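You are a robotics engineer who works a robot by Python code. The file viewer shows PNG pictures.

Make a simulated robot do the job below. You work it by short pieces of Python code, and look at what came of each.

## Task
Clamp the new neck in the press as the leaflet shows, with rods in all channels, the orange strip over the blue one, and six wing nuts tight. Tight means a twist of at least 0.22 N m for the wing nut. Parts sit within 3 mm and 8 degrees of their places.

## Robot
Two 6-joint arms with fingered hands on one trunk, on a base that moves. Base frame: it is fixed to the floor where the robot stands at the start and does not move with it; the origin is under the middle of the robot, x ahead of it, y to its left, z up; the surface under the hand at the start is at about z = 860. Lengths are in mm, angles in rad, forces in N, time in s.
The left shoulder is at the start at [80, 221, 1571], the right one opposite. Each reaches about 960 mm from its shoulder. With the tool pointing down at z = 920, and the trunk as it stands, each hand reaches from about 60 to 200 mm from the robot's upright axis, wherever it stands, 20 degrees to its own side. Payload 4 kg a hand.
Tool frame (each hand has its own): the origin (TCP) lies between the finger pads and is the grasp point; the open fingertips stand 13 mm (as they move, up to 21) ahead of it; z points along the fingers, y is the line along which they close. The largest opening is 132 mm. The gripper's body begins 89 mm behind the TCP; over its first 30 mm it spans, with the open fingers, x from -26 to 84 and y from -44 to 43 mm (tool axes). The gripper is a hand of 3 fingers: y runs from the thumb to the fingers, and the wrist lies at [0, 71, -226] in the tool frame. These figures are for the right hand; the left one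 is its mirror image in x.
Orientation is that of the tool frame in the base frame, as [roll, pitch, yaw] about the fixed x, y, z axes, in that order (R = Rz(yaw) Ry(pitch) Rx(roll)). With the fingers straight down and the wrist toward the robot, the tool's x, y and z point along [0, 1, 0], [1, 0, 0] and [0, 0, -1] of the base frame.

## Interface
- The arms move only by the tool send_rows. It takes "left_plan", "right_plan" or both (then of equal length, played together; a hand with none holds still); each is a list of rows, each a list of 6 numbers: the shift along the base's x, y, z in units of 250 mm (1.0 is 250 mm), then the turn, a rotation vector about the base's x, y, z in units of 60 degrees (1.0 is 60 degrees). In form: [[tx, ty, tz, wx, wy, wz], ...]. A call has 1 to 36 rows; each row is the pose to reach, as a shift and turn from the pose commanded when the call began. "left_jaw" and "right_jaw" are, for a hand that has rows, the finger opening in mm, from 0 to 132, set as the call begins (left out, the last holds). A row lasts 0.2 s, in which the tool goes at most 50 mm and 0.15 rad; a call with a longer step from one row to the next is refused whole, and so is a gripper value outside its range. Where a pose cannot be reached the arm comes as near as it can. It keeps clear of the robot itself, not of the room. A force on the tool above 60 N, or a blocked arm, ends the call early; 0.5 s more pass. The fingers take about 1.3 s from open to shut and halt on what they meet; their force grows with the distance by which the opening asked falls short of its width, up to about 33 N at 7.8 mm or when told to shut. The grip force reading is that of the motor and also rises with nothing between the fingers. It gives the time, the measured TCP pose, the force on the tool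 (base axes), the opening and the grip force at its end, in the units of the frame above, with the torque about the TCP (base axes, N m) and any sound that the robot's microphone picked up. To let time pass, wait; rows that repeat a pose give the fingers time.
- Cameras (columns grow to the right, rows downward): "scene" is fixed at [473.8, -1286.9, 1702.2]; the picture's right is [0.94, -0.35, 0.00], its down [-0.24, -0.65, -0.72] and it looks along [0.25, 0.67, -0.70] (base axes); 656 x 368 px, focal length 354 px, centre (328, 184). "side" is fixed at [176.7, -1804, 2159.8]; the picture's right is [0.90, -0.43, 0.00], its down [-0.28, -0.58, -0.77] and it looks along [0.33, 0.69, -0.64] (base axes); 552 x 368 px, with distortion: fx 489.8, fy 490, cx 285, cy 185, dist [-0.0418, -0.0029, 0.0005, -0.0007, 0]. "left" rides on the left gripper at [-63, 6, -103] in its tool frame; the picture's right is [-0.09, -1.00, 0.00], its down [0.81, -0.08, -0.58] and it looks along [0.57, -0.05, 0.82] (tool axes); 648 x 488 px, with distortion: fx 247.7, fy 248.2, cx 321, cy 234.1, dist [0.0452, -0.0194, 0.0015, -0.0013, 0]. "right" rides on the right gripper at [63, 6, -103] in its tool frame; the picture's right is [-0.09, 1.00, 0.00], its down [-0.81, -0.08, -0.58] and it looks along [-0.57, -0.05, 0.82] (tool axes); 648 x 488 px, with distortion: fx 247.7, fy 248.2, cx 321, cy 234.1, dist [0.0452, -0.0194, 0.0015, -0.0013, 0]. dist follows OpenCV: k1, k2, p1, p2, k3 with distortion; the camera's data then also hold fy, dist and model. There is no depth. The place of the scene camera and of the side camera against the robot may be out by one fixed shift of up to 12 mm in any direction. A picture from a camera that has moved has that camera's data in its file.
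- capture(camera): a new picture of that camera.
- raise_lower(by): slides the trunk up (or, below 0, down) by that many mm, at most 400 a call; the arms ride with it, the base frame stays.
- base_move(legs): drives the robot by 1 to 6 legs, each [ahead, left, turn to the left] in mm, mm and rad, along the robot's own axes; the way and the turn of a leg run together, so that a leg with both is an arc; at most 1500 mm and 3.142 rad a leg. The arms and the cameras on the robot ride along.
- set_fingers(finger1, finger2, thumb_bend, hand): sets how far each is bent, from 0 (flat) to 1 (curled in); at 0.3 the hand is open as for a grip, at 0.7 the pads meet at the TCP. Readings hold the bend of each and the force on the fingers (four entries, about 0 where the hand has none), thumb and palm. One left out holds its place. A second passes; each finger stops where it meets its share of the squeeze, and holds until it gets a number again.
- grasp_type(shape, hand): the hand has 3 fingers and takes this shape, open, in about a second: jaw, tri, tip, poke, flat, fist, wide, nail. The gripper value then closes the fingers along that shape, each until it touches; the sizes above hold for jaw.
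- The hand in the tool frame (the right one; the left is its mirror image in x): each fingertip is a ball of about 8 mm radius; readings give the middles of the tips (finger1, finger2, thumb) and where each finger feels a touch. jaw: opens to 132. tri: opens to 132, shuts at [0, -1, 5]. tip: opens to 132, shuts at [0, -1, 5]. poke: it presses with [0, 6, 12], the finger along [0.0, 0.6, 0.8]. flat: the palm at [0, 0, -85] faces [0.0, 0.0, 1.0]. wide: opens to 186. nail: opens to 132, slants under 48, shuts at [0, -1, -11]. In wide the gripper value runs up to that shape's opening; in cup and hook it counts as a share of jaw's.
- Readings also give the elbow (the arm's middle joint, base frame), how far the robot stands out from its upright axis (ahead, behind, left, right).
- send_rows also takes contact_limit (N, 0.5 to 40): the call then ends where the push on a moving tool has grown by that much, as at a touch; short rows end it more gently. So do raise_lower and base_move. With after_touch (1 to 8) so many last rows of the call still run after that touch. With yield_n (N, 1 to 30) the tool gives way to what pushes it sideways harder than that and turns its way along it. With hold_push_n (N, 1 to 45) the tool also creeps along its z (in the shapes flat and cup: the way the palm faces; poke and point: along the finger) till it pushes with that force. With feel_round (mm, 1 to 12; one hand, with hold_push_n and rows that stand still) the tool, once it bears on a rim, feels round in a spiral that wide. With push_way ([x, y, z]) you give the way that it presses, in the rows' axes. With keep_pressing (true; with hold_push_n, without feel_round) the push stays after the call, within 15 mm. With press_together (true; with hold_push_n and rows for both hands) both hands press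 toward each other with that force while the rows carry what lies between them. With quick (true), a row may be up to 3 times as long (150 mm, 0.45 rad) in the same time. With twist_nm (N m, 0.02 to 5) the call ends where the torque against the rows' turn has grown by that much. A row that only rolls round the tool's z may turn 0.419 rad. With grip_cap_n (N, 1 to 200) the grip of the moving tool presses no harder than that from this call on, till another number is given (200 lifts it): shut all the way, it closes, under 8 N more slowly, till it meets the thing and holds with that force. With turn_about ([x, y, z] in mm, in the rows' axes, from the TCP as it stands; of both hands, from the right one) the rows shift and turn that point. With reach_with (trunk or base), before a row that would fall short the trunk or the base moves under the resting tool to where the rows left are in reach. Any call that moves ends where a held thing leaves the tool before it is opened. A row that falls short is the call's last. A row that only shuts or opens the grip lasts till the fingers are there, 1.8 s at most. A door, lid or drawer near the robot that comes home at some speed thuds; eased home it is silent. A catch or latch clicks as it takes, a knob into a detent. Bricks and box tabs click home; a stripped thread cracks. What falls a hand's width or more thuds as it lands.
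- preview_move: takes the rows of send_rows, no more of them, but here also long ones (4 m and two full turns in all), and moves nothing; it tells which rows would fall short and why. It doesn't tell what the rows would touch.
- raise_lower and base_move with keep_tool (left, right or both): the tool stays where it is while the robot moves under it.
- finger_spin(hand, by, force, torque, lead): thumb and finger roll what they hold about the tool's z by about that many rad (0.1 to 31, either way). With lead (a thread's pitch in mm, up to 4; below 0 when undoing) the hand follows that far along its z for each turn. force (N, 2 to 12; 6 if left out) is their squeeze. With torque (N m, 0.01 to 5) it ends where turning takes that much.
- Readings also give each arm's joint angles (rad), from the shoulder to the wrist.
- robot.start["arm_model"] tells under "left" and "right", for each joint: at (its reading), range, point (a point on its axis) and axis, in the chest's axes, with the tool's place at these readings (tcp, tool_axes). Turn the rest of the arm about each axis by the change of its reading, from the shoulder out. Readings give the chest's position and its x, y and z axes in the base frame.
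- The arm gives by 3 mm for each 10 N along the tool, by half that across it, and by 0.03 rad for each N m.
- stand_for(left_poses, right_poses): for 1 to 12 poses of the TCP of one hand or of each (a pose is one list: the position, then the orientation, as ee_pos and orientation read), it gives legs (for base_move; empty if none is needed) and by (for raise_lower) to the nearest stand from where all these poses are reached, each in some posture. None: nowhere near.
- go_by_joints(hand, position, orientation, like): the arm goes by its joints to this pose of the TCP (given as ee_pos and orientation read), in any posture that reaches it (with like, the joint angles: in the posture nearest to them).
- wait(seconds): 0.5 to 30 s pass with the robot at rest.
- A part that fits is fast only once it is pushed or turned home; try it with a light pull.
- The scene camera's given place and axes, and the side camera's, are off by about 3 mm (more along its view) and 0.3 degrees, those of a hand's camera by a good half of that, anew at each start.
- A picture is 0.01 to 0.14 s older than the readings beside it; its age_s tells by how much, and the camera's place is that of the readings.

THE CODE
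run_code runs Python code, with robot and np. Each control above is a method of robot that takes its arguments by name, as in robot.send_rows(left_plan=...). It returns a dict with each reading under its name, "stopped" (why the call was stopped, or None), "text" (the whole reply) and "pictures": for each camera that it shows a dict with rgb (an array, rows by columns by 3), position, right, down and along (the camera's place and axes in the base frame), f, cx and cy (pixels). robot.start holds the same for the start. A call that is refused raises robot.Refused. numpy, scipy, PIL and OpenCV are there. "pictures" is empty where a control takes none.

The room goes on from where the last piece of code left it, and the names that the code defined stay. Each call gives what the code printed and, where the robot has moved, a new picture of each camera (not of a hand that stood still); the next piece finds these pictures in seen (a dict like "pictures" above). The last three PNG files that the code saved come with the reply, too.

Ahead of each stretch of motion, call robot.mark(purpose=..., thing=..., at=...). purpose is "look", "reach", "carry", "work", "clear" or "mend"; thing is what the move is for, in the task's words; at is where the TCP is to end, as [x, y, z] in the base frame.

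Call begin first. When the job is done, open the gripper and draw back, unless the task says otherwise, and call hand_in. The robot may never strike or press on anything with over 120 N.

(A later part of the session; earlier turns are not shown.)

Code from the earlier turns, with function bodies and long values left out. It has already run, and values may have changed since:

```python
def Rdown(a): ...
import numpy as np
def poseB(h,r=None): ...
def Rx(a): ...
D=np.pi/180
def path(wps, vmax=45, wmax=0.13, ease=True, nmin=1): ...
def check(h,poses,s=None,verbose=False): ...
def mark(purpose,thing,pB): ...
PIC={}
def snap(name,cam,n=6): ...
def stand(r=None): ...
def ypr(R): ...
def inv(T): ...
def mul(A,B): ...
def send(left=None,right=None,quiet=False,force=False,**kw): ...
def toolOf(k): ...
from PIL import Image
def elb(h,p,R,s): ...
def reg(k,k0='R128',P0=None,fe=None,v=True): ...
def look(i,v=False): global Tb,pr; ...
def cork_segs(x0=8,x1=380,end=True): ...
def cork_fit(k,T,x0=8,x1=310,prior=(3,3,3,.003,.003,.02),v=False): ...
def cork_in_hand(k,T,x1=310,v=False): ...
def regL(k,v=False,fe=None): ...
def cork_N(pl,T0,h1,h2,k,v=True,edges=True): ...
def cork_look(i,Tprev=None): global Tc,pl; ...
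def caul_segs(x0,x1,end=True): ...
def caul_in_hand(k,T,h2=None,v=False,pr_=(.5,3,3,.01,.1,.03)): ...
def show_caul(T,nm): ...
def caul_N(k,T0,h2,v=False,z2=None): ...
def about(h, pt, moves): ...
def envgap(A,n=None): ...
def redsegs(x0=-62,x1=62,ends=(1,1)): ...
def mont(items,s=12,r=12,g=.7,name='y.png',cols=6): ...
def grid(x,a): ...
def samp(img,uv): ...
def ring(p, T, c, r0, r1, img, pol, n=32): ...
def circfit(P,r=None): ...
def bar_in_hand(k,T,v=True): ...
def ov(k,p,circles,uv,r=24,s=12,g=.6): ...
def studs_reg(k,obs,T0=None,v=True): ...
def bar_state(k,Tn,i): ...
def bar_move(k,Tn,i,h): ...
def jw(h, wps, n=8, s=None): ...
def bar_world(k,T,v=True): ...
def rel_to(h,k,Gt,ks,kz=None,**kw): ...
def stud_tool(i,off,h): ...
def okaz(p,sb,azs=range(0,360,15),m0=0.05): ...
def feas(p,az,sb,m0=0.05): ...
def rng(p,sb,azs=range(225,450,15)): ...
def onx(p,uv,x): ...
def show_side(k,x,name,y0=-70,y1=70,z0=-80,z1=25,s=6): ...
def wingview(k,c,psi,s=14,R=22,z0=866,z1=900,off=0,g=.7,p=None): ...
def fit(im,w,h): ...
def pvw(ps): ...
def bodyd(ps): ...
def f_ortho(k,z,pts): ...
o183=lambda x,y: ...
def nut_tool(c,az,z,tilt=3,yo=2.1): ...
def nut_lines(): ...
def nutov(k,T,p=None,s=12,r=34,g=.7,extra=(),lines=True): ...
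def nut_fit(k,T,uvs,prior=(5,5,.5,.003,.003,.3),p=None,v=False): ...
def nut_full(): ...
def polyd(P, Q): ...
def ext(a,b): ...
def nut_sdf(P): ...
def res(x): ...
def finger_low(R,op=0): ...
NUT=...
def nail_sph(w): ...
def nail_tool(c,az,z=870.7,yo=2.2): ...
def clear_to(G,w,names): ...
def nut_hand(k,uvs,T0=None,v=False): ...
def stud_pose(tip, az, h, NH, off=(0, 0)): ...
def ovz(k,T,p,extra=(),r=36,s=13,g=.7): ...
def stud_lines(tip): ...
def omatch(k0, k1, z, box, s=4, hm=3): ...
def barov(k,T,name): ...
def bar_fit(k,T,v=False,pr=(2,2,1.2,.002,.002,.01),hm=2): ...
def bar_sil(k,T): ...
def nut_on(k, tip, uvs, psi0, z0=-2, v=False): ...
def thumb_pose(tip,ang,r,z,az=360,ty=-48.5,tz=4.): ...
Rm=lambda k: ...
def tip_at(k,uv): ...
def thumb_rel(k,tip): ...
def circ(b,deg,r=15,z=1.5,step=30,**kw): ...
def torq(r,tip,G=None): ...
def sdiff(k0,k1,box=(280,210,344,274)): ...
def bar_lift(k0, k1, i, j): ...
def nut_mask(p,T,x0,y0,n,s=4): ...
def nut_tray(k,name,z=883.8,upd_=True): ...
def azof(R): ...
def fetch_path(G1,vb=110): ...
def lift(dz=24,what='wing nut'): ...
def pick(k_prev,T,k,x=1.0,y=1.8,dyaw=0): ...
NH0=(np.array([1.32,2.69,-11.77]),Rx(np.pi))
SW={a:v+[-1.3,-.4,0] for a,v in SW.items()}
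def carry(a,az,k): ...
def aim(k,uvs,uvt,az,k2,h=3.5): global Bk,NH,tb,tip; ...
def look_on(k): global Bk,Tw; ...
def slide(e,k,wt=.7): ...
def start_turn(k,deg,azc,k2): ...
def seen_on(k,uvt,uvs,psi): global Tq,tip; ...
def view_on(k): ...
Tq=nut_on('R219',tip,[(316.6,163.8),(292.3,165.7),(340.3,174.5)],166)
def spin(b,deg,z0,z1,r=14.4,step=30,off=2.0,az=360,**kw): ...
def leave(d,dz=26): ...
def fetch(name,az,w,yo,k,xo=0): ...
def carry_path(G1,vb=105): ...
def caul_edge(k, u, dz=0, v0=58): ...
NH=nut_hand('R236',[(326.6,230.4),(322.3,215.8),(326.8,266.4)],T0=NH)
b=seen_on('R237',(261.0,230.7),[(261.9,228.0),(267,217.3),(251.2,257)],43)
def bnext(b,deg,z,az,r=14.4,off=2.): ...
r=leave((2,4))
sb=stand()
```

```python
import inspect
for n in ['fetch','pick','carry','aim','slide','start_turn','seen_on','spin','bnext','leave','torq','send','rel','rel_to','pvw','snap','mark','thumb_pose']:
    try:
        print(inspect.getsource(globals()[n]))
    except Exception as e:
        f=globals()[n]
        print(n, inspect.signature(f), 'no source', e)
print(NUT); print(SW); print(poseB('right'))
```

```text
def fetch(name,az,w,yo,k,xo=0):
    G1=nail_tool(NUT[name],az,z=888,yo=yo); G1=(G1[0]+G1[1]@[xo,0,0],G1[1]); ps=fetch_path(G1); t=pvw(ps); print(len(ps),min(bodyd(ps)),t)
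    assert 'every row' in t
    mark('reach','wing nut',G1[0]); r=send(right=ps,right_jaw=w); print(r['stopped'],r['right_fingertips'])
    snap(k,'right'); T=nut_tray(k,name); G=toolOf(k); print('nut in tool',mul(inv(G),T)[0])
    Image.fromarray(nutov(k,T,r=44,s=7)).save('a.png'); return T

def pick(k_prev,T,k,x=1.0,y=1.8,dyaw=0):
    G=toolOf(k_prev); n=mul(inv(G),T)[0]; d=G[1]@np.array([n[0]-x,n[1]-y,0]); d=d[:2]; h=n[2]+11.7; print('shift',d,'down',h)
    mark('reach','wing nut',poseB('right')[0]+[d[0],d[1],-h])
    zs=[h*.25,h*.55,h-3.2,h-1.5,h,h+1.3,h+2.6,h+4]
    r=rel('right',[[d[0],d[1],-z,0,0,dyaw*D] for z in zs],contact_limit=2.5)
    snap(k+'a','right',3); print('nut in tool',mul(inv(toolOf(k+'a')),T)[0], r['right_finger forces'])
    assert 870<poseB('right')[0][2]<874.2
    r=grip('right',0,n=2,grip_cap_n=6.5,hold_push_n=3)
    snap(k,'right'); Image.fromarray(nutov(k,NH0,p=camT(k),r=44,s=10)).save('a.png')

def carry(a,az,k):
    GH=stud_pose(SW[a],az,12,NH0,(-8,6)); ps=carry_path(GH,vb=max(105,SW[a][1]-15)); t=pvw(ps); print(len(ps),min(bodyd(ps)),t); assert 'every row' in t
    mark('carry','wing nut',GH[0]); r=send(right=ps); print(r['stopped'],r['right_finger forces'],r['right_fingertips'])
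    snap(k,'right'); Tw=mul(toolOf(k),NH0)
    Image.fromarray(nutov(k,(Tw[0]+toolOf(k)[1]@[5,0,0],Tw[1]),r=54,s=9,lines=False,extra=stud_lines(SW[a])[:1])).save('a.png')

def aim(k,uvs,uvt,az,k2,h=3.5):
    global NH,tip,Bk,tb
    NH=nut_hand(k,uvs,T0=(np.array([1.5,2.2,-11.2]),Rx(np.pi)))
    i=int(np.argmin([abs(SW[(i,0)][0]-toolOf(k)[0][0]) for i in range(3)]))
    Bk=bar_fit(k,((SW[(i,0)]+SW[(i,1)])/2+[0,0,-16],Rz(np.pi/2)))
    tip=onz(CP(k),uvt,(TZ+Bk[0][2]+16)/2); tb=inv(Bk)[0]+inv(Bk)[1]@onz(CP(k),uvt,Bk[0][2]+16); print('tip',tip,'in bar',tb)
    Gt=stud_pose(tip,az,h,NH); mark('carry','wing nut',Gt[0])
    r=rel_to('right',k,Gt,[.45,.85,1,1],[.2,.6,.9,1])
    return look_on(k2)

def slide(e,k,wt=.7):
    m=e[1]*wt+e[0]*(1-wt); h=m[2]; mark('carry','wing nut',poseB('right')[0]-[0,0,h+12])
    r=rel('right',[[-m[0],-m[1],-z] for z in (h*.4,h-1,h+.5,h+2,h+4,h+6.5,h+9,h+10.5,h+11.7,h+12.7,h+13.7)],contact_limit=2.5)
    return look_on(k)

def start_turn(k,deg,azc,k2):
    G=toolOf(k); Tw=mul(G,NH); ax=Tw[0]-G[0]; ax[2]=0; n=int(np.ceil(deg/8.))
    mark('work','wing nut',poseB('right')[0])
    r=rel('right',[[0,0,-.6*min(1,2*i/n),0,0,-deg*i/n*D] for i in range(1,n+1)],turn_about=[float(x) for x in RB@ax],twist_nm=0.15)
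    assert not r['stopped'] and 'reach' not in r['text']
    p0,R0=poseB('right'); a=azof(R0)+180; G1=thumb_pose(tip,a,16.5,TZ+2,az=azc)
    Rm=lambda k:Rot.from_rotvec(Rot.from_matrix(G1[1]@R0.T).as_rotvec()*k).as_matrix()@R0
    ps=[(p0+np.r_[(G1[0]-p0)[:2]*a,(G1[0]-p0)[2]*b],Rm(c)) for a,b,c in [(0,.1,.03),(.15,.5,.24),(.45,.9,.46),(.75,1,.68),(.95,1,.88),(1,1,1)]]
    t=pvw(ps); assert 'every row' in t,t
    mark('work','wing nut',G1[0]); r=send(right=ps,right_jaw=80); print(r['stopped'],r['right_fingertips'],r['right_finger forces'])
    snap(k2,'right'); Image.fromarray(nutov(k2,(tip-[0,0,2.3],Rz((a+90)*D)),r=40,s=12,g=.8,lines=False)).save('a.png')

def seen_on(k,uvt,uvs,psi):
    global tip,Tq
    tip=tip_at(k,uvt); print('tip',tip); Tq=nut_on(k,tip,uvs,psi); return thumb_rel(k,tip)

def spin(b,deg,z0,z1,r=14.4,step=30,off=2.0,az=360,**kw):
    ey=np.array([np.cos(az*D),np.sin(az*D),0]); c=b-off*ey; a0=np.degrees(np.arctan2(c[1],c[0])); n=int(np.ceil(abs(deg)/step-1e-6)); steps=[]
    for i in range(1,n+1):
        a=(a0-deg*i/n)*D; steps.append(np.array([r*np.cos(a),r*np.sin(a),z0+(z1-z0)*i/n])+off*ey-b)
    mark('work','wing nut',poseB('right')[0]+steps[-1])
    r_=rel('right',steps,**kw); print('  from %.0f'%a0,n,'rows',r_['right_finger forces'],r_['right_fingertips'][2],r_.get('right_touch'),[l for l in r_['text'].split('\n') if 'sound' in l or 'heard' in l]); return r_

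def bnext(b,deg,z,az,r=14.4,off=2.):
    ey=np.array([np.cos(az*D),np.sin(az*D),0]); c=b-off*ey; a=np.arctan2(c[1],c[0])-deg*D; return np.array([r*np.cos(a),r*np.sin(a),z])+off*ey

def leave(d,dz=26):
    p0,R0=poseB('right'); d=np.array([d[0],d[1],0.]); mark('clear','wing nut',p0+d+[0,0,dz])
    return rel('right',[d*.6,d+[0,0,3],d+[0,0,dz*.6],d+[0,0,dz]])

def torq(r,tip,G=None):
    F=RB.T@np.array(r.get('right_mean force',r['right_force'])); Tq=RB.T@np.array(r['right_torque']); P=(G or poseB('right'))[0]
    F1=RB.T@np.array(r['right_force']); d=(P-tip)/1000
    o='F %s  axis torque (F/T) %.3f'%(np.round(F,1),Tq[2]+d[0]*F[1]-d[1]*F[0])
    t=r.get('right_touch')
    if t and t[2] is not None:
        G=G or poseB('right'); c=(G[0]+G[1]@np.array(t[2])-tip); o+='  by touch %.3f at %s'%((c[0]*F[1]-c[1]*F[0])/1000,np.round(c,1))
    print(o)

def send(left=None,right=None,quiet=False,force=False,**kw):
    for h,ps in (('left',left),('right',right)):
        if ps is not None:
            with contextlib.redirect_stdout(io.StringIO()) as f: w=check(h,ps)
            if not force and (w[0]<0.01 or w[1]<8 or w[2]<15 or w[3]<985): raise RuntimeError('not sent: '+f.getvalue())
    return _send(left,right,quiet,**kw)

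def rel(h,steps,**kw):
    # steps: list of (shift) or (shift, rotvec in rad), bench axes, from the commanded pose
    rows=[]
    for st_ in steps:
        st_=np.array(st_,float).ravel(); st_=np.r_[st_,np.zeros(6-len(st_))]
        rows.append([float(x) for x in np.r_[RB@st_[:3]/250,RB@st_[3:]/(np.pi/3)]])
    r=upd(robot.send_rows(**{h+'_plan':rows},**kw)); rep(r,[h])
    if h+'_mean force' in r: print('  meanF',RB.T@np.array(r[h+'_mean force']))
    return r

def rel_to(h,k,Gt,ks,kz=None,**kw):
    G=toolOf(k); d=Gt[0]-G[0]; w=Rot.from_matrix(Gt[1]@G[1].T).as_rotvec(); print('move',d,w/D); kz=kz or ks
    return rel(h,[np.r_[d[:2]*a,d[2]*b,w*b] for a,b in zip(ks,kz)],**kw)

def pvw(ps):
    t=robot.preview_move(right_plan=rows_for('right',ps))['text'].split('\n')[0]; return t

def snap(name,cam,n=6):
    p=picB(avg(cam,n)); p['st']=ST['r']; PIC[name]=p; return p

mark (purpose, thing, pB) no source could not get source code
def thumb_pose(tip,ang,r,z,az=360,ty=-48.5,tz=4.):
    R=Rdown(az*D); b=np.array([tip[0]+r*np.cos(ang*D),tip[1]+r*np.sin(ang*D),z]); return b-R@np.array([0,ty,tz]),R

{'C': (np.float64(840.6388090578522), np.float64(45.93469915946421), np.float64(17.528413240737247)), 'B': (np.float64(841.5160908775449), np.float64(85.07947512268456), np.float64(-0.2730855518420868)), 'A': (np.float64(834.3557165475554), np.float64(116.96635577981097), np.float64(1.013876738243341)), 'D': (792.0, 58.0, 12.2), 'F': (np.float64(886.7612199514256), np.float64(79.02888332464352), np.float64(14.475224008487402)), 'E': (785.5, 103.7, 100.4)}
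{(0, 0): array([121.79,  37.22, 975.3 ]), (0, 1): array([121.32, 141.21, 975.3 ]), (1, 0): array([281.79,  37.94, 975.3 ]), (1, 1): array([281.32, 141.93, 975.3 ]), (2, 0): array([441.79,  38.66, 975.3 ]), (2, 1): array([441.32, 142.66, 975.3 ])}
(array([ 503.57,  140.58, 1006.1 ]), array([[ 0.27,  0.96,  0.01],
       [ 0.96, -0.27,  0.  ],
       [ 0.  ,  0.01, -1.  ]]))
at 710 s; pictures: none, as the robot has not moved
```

```python
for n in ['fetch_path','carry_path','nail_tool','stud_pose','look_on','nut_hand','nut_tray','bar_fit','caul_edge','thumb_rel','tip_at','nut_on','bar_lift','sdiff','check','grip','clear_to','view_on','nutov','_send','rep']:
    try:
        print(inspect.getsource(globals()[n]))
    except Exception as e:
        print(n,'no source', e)
print(NH0)
snap('s240','scene',12); snap('d240','side',6)
im=Image.fromarray(np.clip(PIC['s240']['rgb'],0,255).astype('uint8')); im.resize((1312,736),Image.BICUBIC).save('a.png')
```

```text
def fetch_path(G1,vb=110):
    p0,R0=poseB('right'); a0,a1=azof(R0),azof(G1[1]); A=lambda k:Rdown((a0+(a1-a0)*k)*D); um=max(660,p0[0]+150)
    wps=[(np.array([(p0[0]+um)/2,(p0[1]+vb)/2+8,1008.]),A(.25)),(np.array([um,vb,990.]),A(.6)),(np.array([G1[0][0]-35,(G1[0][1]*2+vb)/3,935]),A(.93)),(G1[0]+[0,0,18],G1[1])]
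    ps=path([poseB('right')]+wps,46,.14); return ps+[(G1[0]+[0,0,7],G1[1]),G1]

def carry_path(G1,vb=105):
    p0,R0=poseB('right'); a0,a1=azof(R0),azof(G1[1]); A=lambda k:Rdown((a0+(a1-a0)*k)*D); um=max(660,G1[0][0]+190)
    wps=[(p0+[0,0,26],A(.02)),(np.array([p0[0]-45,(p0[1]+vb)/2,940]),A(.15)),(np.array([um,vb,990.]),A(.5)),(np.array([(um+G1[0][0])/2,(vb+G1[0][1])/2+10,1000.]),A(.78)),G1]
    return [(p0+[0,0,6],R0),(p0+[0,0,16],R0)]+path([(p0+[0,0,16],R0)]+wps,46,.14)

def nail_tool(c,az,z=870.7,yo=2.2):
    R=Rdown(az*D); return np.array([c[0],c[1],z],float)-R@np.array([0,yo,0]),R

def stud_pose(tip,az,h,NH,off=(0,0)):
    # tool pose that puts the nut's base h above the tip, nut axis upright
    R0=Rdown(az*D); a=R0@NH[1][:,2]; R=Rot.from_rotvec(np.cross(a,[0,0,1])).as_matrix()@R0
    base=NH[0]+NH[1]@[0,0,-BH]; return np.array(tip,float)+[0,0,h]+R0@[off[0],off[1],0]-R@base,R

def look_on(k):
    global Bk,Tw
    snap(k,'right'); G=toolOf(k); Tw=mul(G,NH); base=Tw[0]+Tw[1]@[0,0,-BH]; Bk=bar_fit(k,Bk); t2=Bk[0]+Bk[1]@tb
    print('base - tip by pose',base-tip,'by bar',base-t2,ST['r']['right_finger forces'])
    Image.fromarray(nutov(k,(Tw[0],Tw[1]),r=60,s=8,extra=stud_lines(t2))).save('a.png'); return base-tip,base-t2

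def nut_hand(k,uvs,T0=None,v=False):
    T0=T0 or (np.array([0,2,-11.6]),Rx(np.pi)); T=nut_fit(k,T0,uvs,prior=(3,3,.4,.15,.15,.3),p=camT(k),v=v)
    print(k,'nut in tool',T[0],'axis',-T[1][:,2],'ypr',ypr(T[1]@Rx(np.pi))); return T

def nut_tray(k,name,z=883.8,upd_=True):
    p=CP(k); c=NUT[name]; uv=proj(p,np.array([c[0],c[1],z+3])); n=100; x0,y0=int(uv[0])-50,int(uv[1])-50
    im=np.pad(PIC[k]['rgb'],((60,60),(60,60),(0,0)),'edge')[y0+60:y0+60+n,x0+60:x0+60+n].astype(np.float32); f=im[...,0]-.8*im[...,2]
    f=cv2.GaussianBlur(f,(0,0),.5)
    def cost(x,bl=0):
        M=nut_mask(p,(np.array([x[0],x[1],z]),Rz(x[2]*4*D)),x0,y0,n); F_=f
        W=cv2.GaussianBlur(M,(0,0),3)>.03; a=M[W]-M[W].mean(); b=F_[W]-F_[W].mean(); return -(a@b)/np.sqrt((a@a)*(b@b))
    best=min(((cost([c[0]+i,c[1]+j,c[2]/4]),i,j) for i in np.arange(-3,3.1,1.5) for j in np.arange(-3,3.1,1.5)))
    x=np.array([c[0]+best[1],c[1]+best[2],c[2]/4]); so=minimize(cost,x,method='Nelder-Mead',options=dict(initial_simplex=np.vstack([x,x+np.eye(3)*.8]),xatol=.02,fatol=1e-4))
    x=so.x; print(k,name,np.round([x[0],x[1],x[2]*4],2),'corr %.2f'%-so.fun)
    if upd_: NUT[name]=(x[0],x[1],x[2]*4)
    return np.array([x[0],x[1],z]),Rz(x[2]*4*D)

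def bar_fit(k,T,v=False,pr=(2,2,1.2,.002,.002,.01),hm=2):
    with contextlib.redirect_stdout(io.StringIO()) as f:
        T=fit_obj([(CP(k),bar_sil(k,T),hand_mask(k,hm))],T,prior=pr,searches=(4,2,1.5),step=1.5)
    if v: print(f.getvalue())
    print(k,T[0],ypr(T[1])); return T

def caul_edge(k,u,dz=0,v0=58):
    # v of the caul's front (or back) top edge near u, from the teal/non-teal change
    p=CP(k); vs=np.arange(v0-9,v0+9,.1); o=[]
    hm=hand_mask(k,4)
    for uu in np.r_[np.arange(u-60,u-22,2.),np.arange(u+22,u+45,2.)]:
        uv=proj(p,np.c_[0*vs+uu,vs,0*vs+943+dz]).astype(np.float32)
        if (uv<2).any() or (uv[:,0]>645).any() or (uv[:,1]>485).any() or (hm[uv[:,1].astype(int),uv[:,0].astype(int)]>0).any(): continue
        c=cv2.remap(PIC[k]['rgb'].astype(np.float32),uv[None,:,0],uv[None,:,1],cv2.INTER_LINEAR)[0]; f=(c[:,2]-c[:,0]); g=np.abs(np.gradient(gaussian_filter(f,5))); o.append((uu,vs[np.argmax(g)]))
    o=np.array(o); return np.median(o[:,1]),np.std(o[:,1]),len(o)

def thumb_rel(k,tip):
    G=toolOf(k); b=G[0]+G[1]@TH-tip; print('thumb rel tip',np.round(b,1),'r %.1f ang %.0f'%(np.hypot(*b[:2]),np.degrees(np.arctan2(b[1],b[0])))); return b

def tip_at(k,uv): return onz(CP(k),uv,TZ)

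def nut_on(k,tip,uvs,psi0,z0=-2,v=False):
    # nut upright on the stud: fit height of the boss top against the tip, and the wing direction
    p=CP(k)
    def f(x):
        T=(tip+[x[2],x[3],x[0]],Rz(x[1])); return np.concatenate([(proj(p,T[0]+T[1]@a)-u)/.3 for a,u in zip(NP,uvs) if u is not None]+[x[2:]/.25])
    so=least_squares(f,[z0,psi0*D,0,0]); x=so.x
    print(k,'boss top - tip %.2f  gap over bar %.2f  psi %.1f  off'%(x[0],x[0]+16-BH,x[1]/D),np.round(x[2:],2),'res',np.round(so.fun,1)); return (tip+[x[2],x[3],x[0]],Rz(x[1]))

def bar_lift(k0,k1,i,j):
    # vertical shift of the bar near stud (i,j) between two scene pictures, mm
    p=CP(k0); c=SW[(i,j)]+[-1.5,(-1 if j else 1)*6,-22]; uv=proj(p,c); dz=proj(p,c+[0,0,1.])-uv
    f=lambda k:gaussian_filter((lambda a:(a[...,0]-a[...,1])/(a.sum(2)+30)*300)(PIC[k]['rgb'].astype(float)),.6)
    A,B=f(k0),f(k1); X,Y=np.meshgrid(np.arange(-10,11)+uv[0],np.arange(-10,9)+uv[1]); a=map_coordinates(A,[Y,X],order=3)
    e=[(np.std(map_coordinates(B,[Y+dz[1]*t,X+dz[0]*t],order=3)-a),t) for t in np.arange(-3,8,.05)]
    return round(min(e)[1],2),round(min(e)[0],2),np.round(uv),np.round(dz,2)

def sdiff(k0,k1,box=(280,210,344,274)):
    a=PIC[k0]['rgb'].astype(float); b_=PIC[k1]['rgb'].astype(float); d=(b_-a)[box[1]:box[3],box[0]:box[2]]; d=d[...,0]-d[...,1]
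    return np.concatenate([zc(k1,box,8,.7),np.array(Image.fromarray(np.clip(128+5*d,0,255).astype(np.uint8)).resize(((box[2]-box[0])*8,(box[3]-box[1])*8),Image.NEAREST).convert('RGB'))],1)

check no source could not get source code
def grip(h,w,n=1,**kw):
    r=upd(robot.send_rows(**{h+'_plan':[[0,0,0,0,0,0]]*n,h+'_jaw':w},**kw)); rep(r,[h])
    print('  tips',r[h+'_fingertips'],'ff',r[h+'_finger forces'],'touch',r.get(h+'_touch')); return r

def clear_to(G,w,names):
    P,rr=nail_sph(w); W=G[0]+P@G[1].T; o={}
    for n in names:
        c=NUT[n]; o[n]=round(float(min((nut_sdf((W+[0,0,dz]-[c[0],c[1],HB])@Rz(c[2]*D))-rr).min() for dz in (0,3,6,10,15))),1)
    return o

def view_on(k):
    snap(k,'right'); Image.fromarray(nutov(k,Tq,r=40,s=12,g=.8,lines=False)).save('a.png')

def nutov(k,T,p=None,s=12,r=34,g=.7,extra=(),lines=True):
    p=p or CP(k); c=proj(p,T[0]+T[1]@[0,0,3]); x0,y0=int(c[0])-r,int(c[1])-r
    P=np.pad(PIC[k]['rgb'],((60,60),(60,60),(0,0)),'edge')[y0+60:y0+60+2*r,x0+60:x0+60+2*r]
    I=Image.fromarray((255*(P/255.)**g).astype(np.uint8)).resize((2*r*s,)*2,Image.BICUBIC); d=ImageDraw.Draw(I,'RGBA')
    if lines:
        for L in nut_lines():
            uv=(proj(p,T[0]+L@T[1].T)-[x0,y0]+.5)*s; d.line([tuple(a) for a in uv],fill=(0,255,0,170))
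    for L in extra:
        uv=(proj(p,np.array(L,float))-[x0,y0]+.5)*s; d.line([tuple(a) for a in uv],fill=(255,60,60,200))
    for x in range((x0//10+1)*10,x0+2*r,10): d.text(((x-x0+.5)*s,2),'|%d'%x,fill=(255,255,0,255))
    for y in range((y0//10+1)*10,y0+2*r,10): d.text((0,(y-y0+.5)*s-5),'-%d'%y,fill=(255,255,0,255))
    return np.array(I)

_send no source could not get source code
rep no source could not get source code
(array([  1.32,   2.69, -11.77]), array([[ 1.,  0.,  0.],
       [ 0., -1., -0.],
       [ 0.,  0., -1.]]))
at 710 s; pictures: a.png
```

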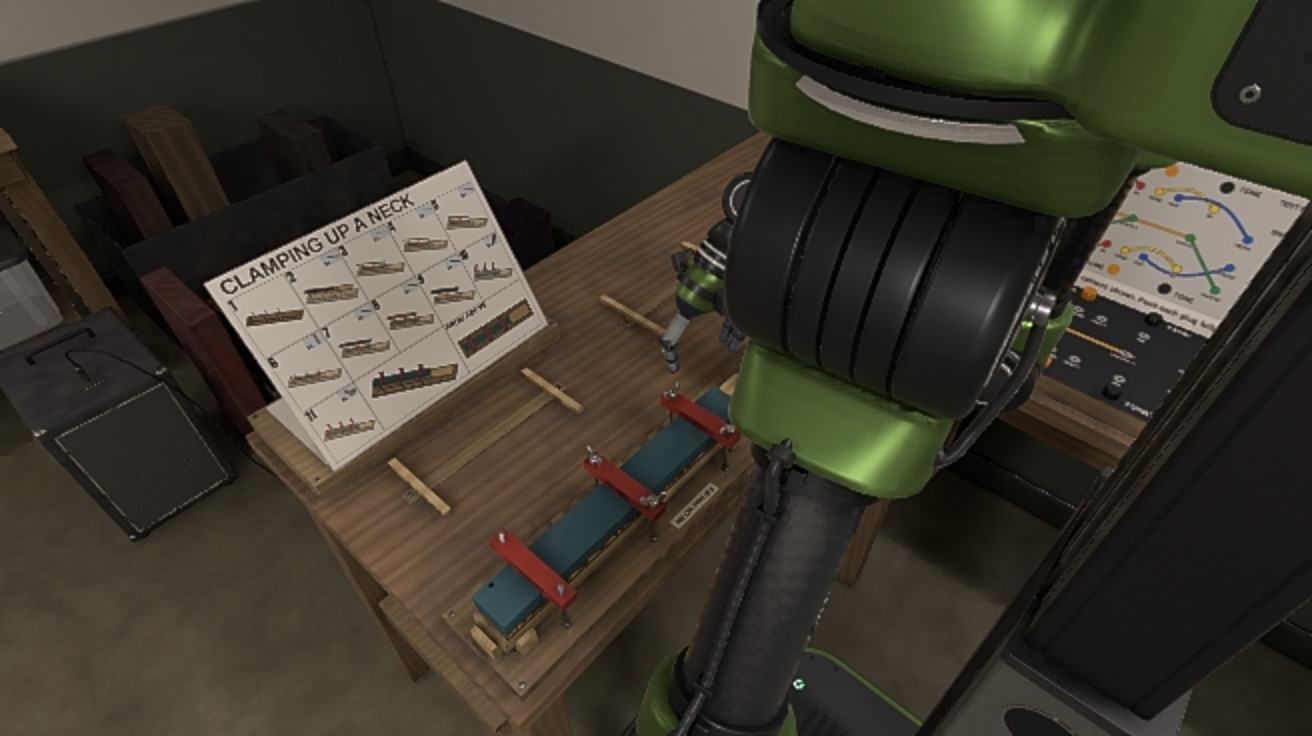

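```python
def fetch_path2(G1,azs,vb=110):
    p0,R0=poseB('right'); um=max(660,p0[0]+150)
    wps=[(np.array([(p0[0]+um)/2,(p0[1]+vb)/2+4,1006.]),Rdown(azs[0]*D)),(np.array([um,vb,990.]),Rdown(azs[1]*D)),(np.array([G1[0][0]-35,(G1[0][1]*2+vb)/3,935]),Rdown(azs[2]*D)),(G1[0]+[0,0,18],Rdown(azs[3]*D))]
    ps=path([poseB('right')]+wps,46,.14); return ps+[(G1[0]+[0,0,7],G1[1]),G1]
for az in (346,348,350,353,356):
    G1=nail_tool(NUT['E'],az,z=888,yo=-.5)
    ps=fetch_path2(G1,[343,341,340,az-2])
    print(az,len(ps),min(bodyd(ps)),pvw(ps), check('right',ps))
    print(clear_to(nail_tool(NUT['E'],az,yo=-.5),22,['E','D']))
```

```text
right 11 rows: joint margin 0.14, stretch left 148, leaflet gap 288, arm lowest z 1061, max dq 0.12
346 11 325 every row is in reach [np.float64(0.13528541869158772), np.float64(147.57537015240155), np.float64(288.2703221913566), np.float64(1061.337183135058), np.float64(0.12435055854980101)]
{'E': 3.4, 'D': 13.7}
right 11 rows: joint margin 0.12, stretch left 146, leaflet gap 288, arm lowest z 1061, max dq 0.14
348 11 325 every row is in reach [np.float64(0.11623740564960428), np.float64(146.01786508202144), np.float64(288.27034110333426), np.float64(1061.3379550876336), np.float64(0.14005466806724254)]
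{'E': 4.0, 'D': 14.8}
right 11 rows: joint margin 0.10, stretch left 144, leaflet gap 288, arm lowest z 1061, max dq 0.16
350 11 325 every row is in reach [np.float64(0.09749327480537429), np.float64(144.48143653108866), np.float64(288.2726516766832), np.float64(1061.3389346074355), np.float64(0.15573342496199416)]
{'E': 4.1, 'D': 15.9}
right 11 rows: joint margin 0.07, stretch left 142, leaflet gap 288, arm lowest z 1061, max dq 0.16
353 11 325 every row is in reach [np.float64(0.06996759690200882), np.float64(142.22001278792743), np.float64(288.38919649903767), np.float64(1061.340785226671), np.float64(0.16084590196102688)]
{'E': 4.2, 'D': 17.4}
right 11 rows: joint margin 0.04, stretch left 140, leaflet gap 289, arm lowest z 1061, max dq 0.15
356 11 326 every row is in reach [np.float64(0.043179402050639304), np.float64(140.01538381496505), np.float64(288.5103814265285), np.float64(1061.3430814857688), np.float64(0.1529941361354874)]
{'E': 4.2, 'D': 18.9}
at 710 s; pictures: scene, side
```

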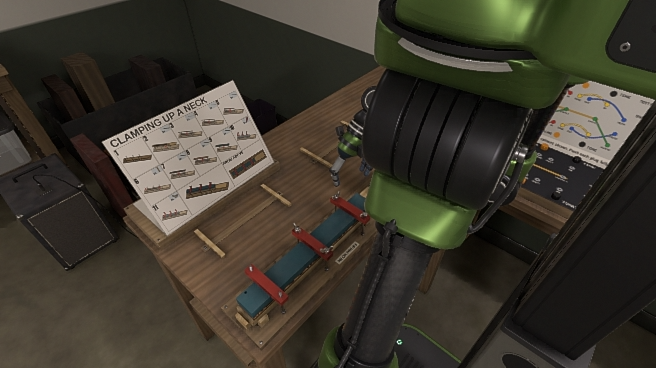

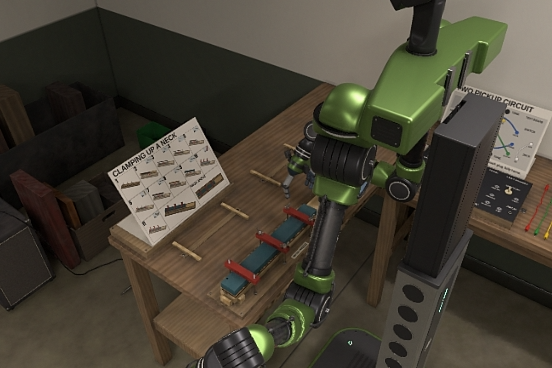

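```python
def fetch2(name,az,azs,w,yo,k,xo=0):
    G1=nail_tool(NUT[name],az,z=888,yo=yo); G1=(G1[0]+G1[1]@[xo,0,0],G1[1]); ps=fetch_path2(G1,azs); t=pvw(ps); print(len(ps),min(bodyd(ps)),t)
    assert 'every row' in t
    mark('reach','wing nut',G1[0]); r=send(right=ps,right_jaw=w); print(r['stopped'],r['right_fingertips'])
    snap(k,'right'); T=nut_tray(k,name); G=toolOf(k); print('nut in tool',mul(inv(G),T)[0])
    Image.fromarray(nutov(k,T,r=44,s=7)).save('a.png'); return T
T=fetch2('E',354,[343,341,342,352],22,0,'r240')
```

```text
11 325 every row is in reach
right p [786.29 104.46 887.4 ] yaw -5.86 z [   -2.    -4. -1000.] F [ 0.29  0.75 -0.1 ] T [-0.02 -0.01 -0.01] w 21.5 gf 0.0
stand [ 382.4  -299.95   89.75 1523.8 ] t 713.4
None [[12.5, 20.0, -10.1], [-12.0, 19.0, -9.9], [0.5, -20.5, -10.8]]
r240 E [784.53 102.78 100.63] corr 0.94
Traceback (most recent call last):
  File "code392", line 7, in <module>
    T=fetch2('E',354,[343,341,342,352],22,0,'r240')
  File "code392", line 5, in fetch2
    snap(k,'right'); T=nut_tray(k,name); G=toolOf(k); print('nut in tool',mul(inv(G),T)[0])
                                           ~~~~~~^^^
  File "code98", line 13, in toolOf
    return mul((np.array(p['position']),U@Vt),inv(NOM[k[0]]))
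                                                  ~~~^^^^^^
KeyError: 'r'
at 713 s; pictures: scene, right, side
```

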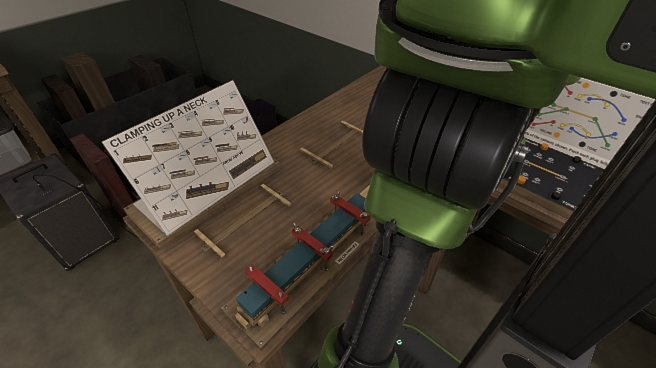

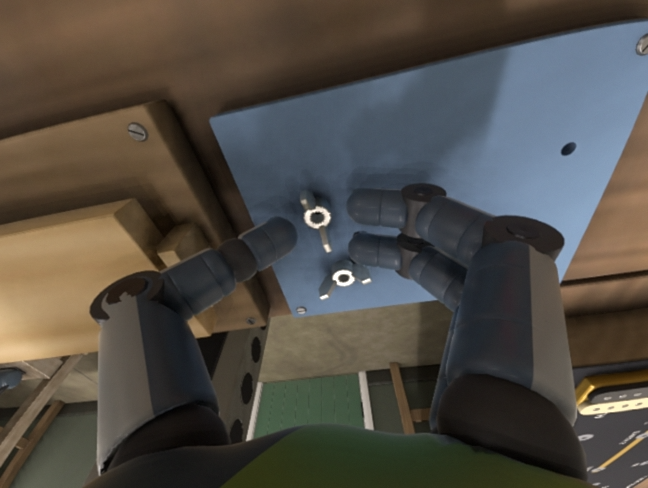

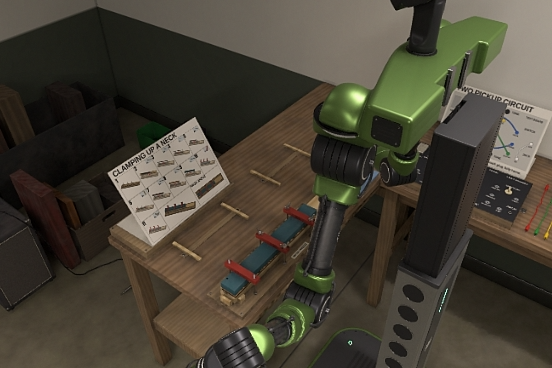

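```python
PIC['S240']=PIC['s240']
k='R240'; snap(k,'right'); T=nut_tray(k,'E'); G=toolOf(k); print('nut in tool',mul(inv(G),T)[0], ypr(mul(inv(G),T)[1]@Rx(np.pi)))
Image.fromarray(nutov(k,T,r=44,s=7)).save('a.png')
for x,y in [(-1,-1),(0,0),(.5,1.8),(0,.5)]:
    n=mul(inv(G),T)[0]; d=G[1]@np.array([n[0]-x,n[1]-y,0]); G2=(np.array([G[0][0]+d[0],G[0][1]+d[1],870.7]),G[1]); print(x,y,clear_to(G2,22,['E','D']))
```

```text
R240 E [783.6 103.1 100.9] corr 0.94
nut in tool [ 0.25 -2.27  2.72] [-16.9    0.1   -0.17]
-1 -1 {'E': 3.6, 'D': 18.1}
0 0 {'E': 4.6, 'D': 17.1}
0.5 1.8 {'E': 3.2, 'D': 16.5}
0 0.5 {'E': 4.6, 'D': 17.1}
at 713 s; pictures: a.png
```

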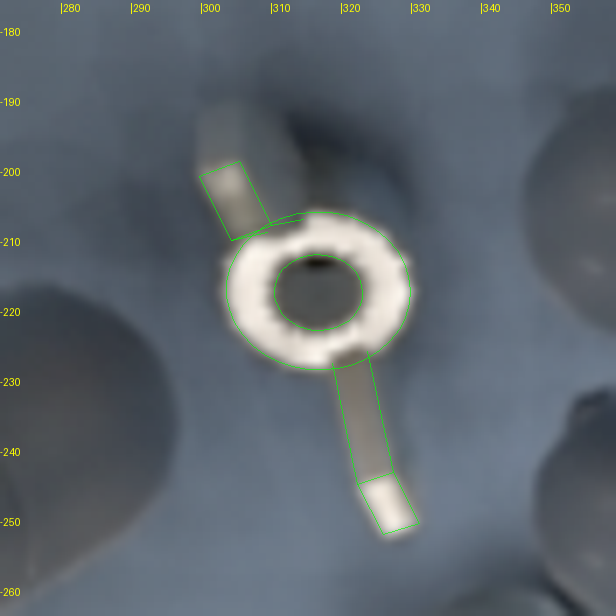

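```python
pick('R240',T,'R241',x=-.5,y=0,dyaw=2)
```

```text
shift [-2.18  0.98] down 14.41845548587612
STOPPED: stopped in row 8 (right hand): the force on the tool changed by as much as was asked; the commanded pose now lies on the row's line, as far along as the tool got
right p [783.14 105.58 872.  ] yaw -3.91 z [   -1.    -4. -1000.] F [ 0.35 -0.19  0.5 ] T [ 0.01  0.   -0.01] w 22.3 gf 0.1
stand [ 382.54 -299.69   89.75 1523.8 ] t 715.4
nut in tool [  0.79   0.48 -10.94] [0.1, 0.1, 0.0, 0.0, 0.4, 0.0]
right p [782.56 105.55 871.5 ] yaw -3.91 z [    0.    -4. -1000.] F [-0.75 -1.19  3.9 ] T [0.   0.01 0.  ] w 4.9 gf 6.7
stand [ 381.77 -300.29   89.75 1523.8 ] t 717.6
  tips [[12.1, 9.1, -11.2], [-12.6, 12.0, -11.0], [-0.2, -10.7, -11.4]] ff [1.7, 4.2, 0.0, 0.0, 7.8, 0.0] touch [[10.9, 2.4, -11.5], [-9.7, 8.1, -9.4], [-0.9, -4.9, -9.1]]
at 718 s; pictures: scene, right, side, a.png
```

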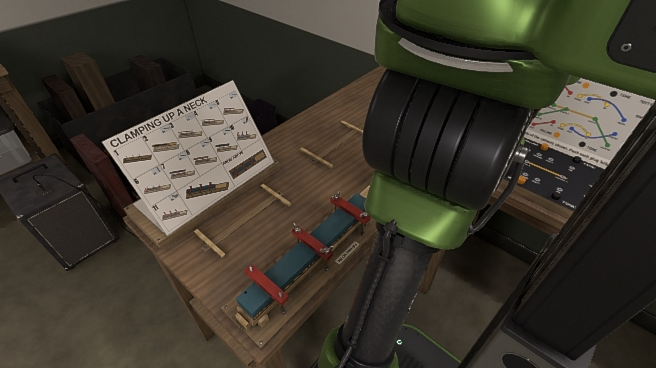

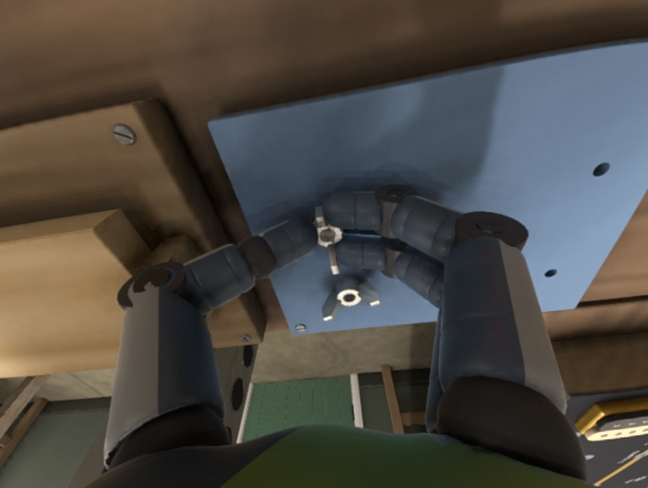

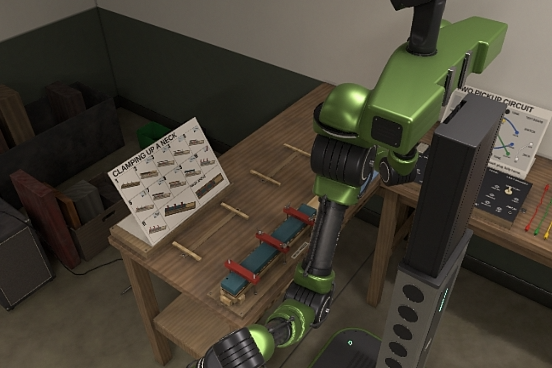

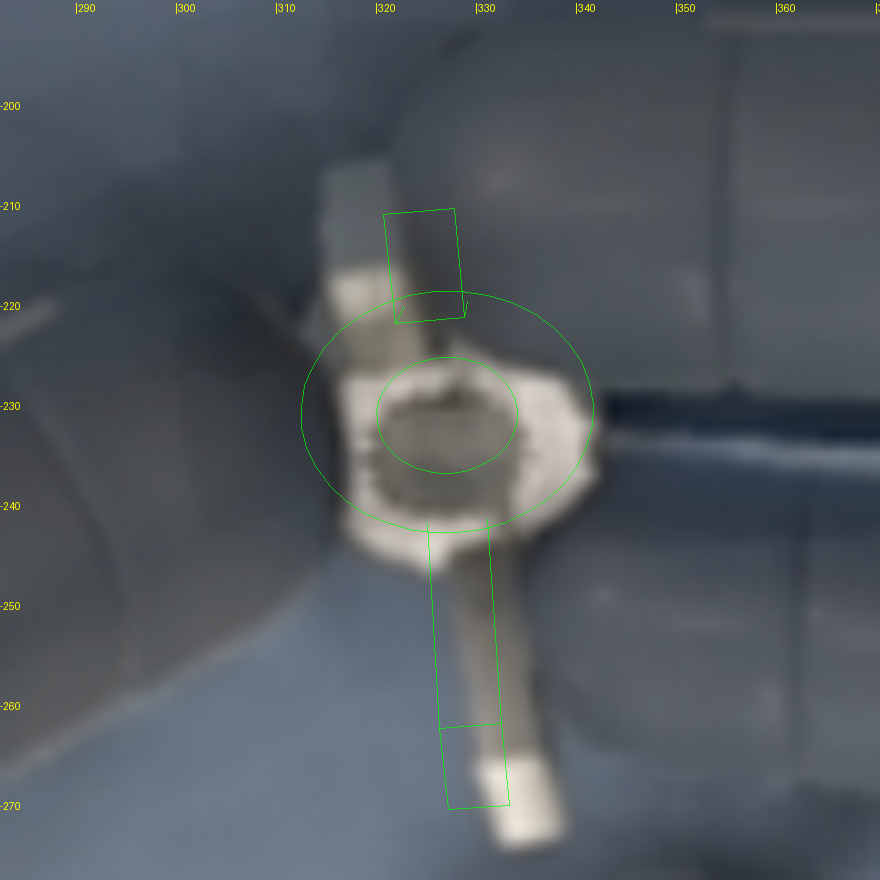

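```python
NHe=nut_hand('R241',[(326.3,235),(318.8,219),(334.3,269.5)])
def carry_path2(G1,azs,vb=100):
    p0,R0=poseB('right')
    wps=[(p0+[0,0,26],Rdown(azs[0]*D)),(np.array([p0[0]-45,(p0[1]+vb)/2,942]),Rdown(azs[1]*D)),(np.array([640,vb,995.]),Rdown(azs[2]*D)),(np.array([440,92,1008.]),Rdown(azs[3]*D)),(np.array([270,(92*2+G1[0][1])/3,1005.]),Rdown(azs[4]*D)),G1]
    return [(p0+[0,0,6],R0),(p0+[0,0,16],R0)]+path([(p0+[0,0,16],R0)]+wps,46,.14)
GH=stud_pose(SW[(0,0)],412,12,NHe,(-8,6))
for azs in ([355,352,354,376,396],[355,350,352,374,396]):
    ps=carry_path2(GH,azs); print(len(ps),min(bodyd(ps)),pvw(ps)); check('right',ps)
print([ (np.round(p[0]),round(azof(p[1]))) for p in ps])
```

```text
R241 nut in tool [ -0.88   2.11 -11.72] axis [-0.08 -0.02  1.  ] ypr [-9.66 -4.32  1.98]
19 323 every row is in reach
right 19 rows: joint margin 0.02, stretch left 119, leaflet gap 318, arm lowest z 1051, max dq 0.14
19 321 every row is in reach
right 19 rows: joint margin 0.04, stretch left 119, leaflet gap 318, arm lowest z 1051, max dq 0.14
[(array([783., 106., 878.]), 356), (array([783., 106., 888.]), 356), (array([780., 105., 907.]), 354), (array([751., 103., 933.]), 351), (array([714., 102., 959.]), 351), (array([676., 101., 983.]), 351), (array([633., 100., 996.]), 353), (array([ 588.,   98., 1001.]), 358), (array([ 543.,   97., 1005.]), 363), (array([ 498.,   95., 1007.]), 368), (array([ 452.,   93., 1008.]), 373), (array([ 407.,   90., 1008.]), 378), (array([ 362.,   86., 1007.]), 384), (array([ 317.,   80., 1006.]), 390), (array([ 272.,   74., 1005.]), 396), (array([ 228.,   65., 1002.]), 401), (array([185.,  54., 996.]), 406), (array([148.,  43., 989.]), 410), (array([129.,  37., 986.]), 412)]
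at 718 s; pictures: scene, side
```

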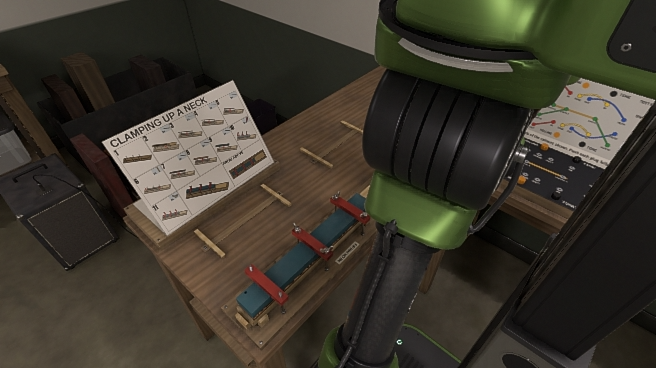

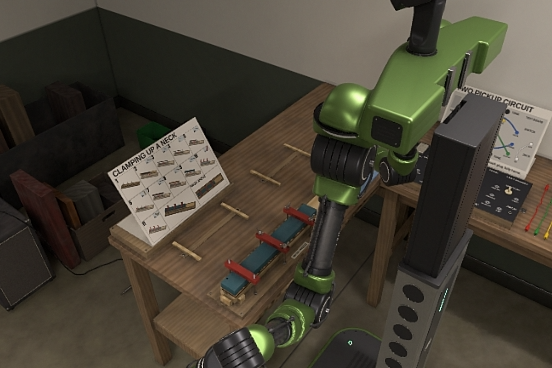

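```python
def carry2(a,az,azs,k):
    GH=stud_pose(SW[a],az,12,(np.array([0,2.3,-11.7]),NH0[1]),(-8,6)); ps=carry_path2(GH,azs); t=pvw(ps); print(len(ps),min(bodyd(ps)),t); assert 'every row' in t
    mark('carry','wing nut',GH[0]); r=send(right=ps); print(r['stopped'],r['right_finger forces'],r['right_fingertips'])
    snap(k,'right'); Tw=mul(toolOf(k),NH0)
    Image.fromarray(nutov(k,(Tw[0]+toolOf(k)[1]@[5,0,0],Tw[1]),r=54,s=9,lines=False,extra=stud_lines(SW[a])[:1])).save('a.png')
carry2((0,0),412,[354,348,351,374,396],'R242')
```

```text
19 320 every row is in reach
right p [130.46  33.73 983.7 ] yaw 52.01 z [   -7.    -6. -1000.] F [0.85 0.11 0.  ] T [-0.02  0.01 -0.01] w 3.9 gf 6.2
stand [ 379.26 -298.62   89.76 1524.2 ] t 722.4
None [1.7, 4.1, 0.1, 0.1, 4.9, 0.0] [[12.1, 9.1, -11.2], [-12.6, 12.0, -11.0], [-0.2, -10.7, -11.4]]
at 722 s; pictures: scene, right, side, a.png
```

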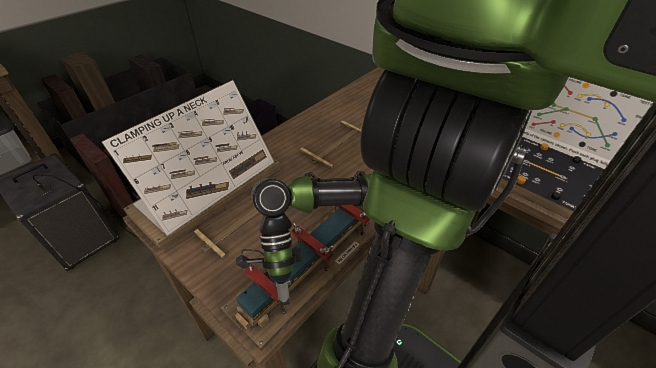

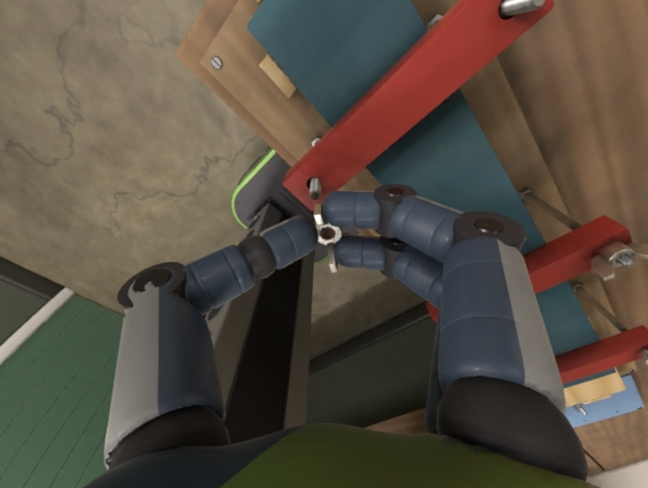

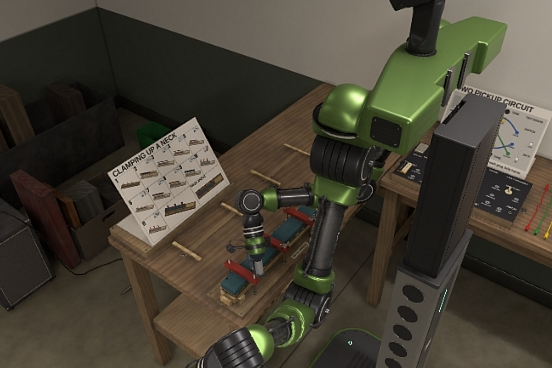

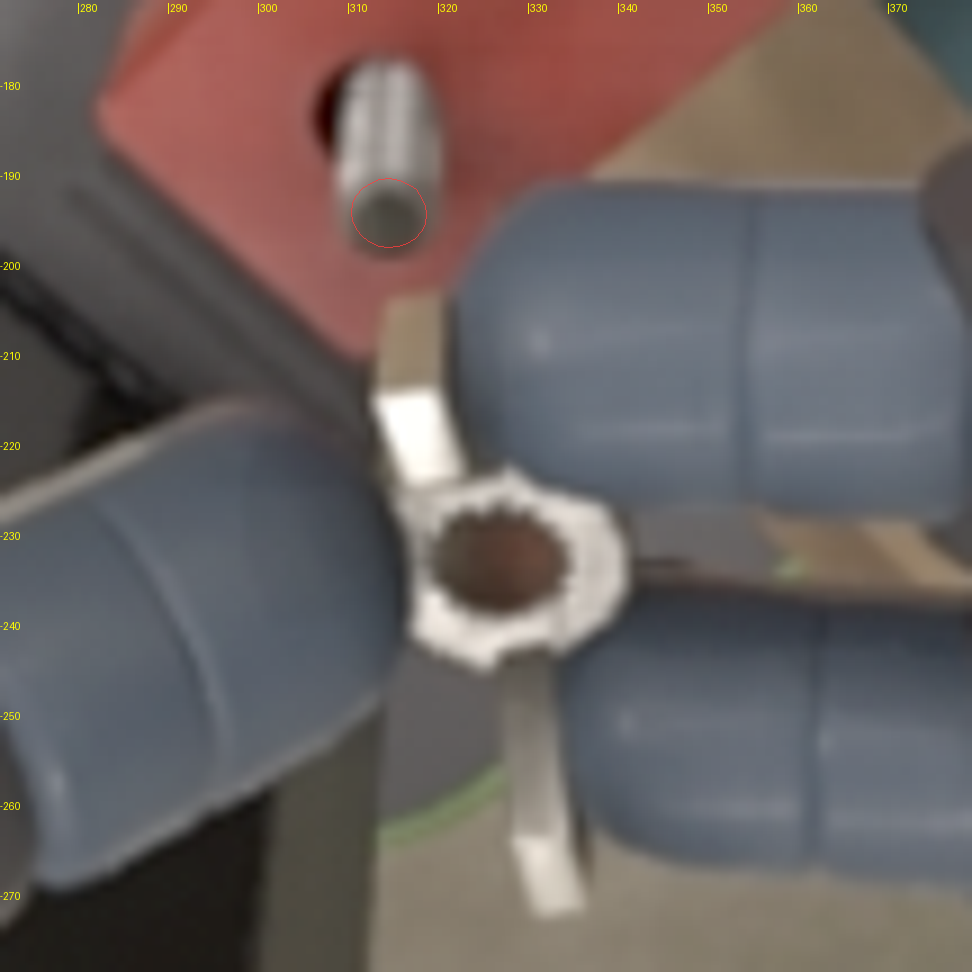

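```python
e=aim('R242',[(326.6,232.6),(317.6,219.0),(332.1,267.7)],(314.4,195.0),412,'R243')
```

```text
R242 nut in tool [  0.16   2.33 -11.45] axis [-0.    0.08  1.  ] ypr [-8.53 -0.7  -4.64]
R242 [121.91  87.23 959.25] [90.17  0.01 -0.  ]
tip [121.99  36.79 975.27] in bar [-50.45   0.06  15.99]
move [-11.26   1.18  -6.56] [-3.44  2.49  0.01]
right p [119.73  35.49 977.9 ] yaw 52.02 z [ -51.  -62. -997.] F [ 0.71 -0.38 -0.7 ] T [-0.02  0.01  0.02] w 3.9 gf 6.8
stand [ 379.48 -298.62   89.75 1524.2 ] t 723.6
R243 [122.13  88.2  959.79] [90.26  0.03  0.  ]
base - tip by pose [0.82 0.48 4.56] by bar [ 0.51 -0.5   4.02] [1.6, 4.1, 0.0, 0.0, 4.9, 0.1]
at 724 s; pictures: scene, right, side, a.png
```

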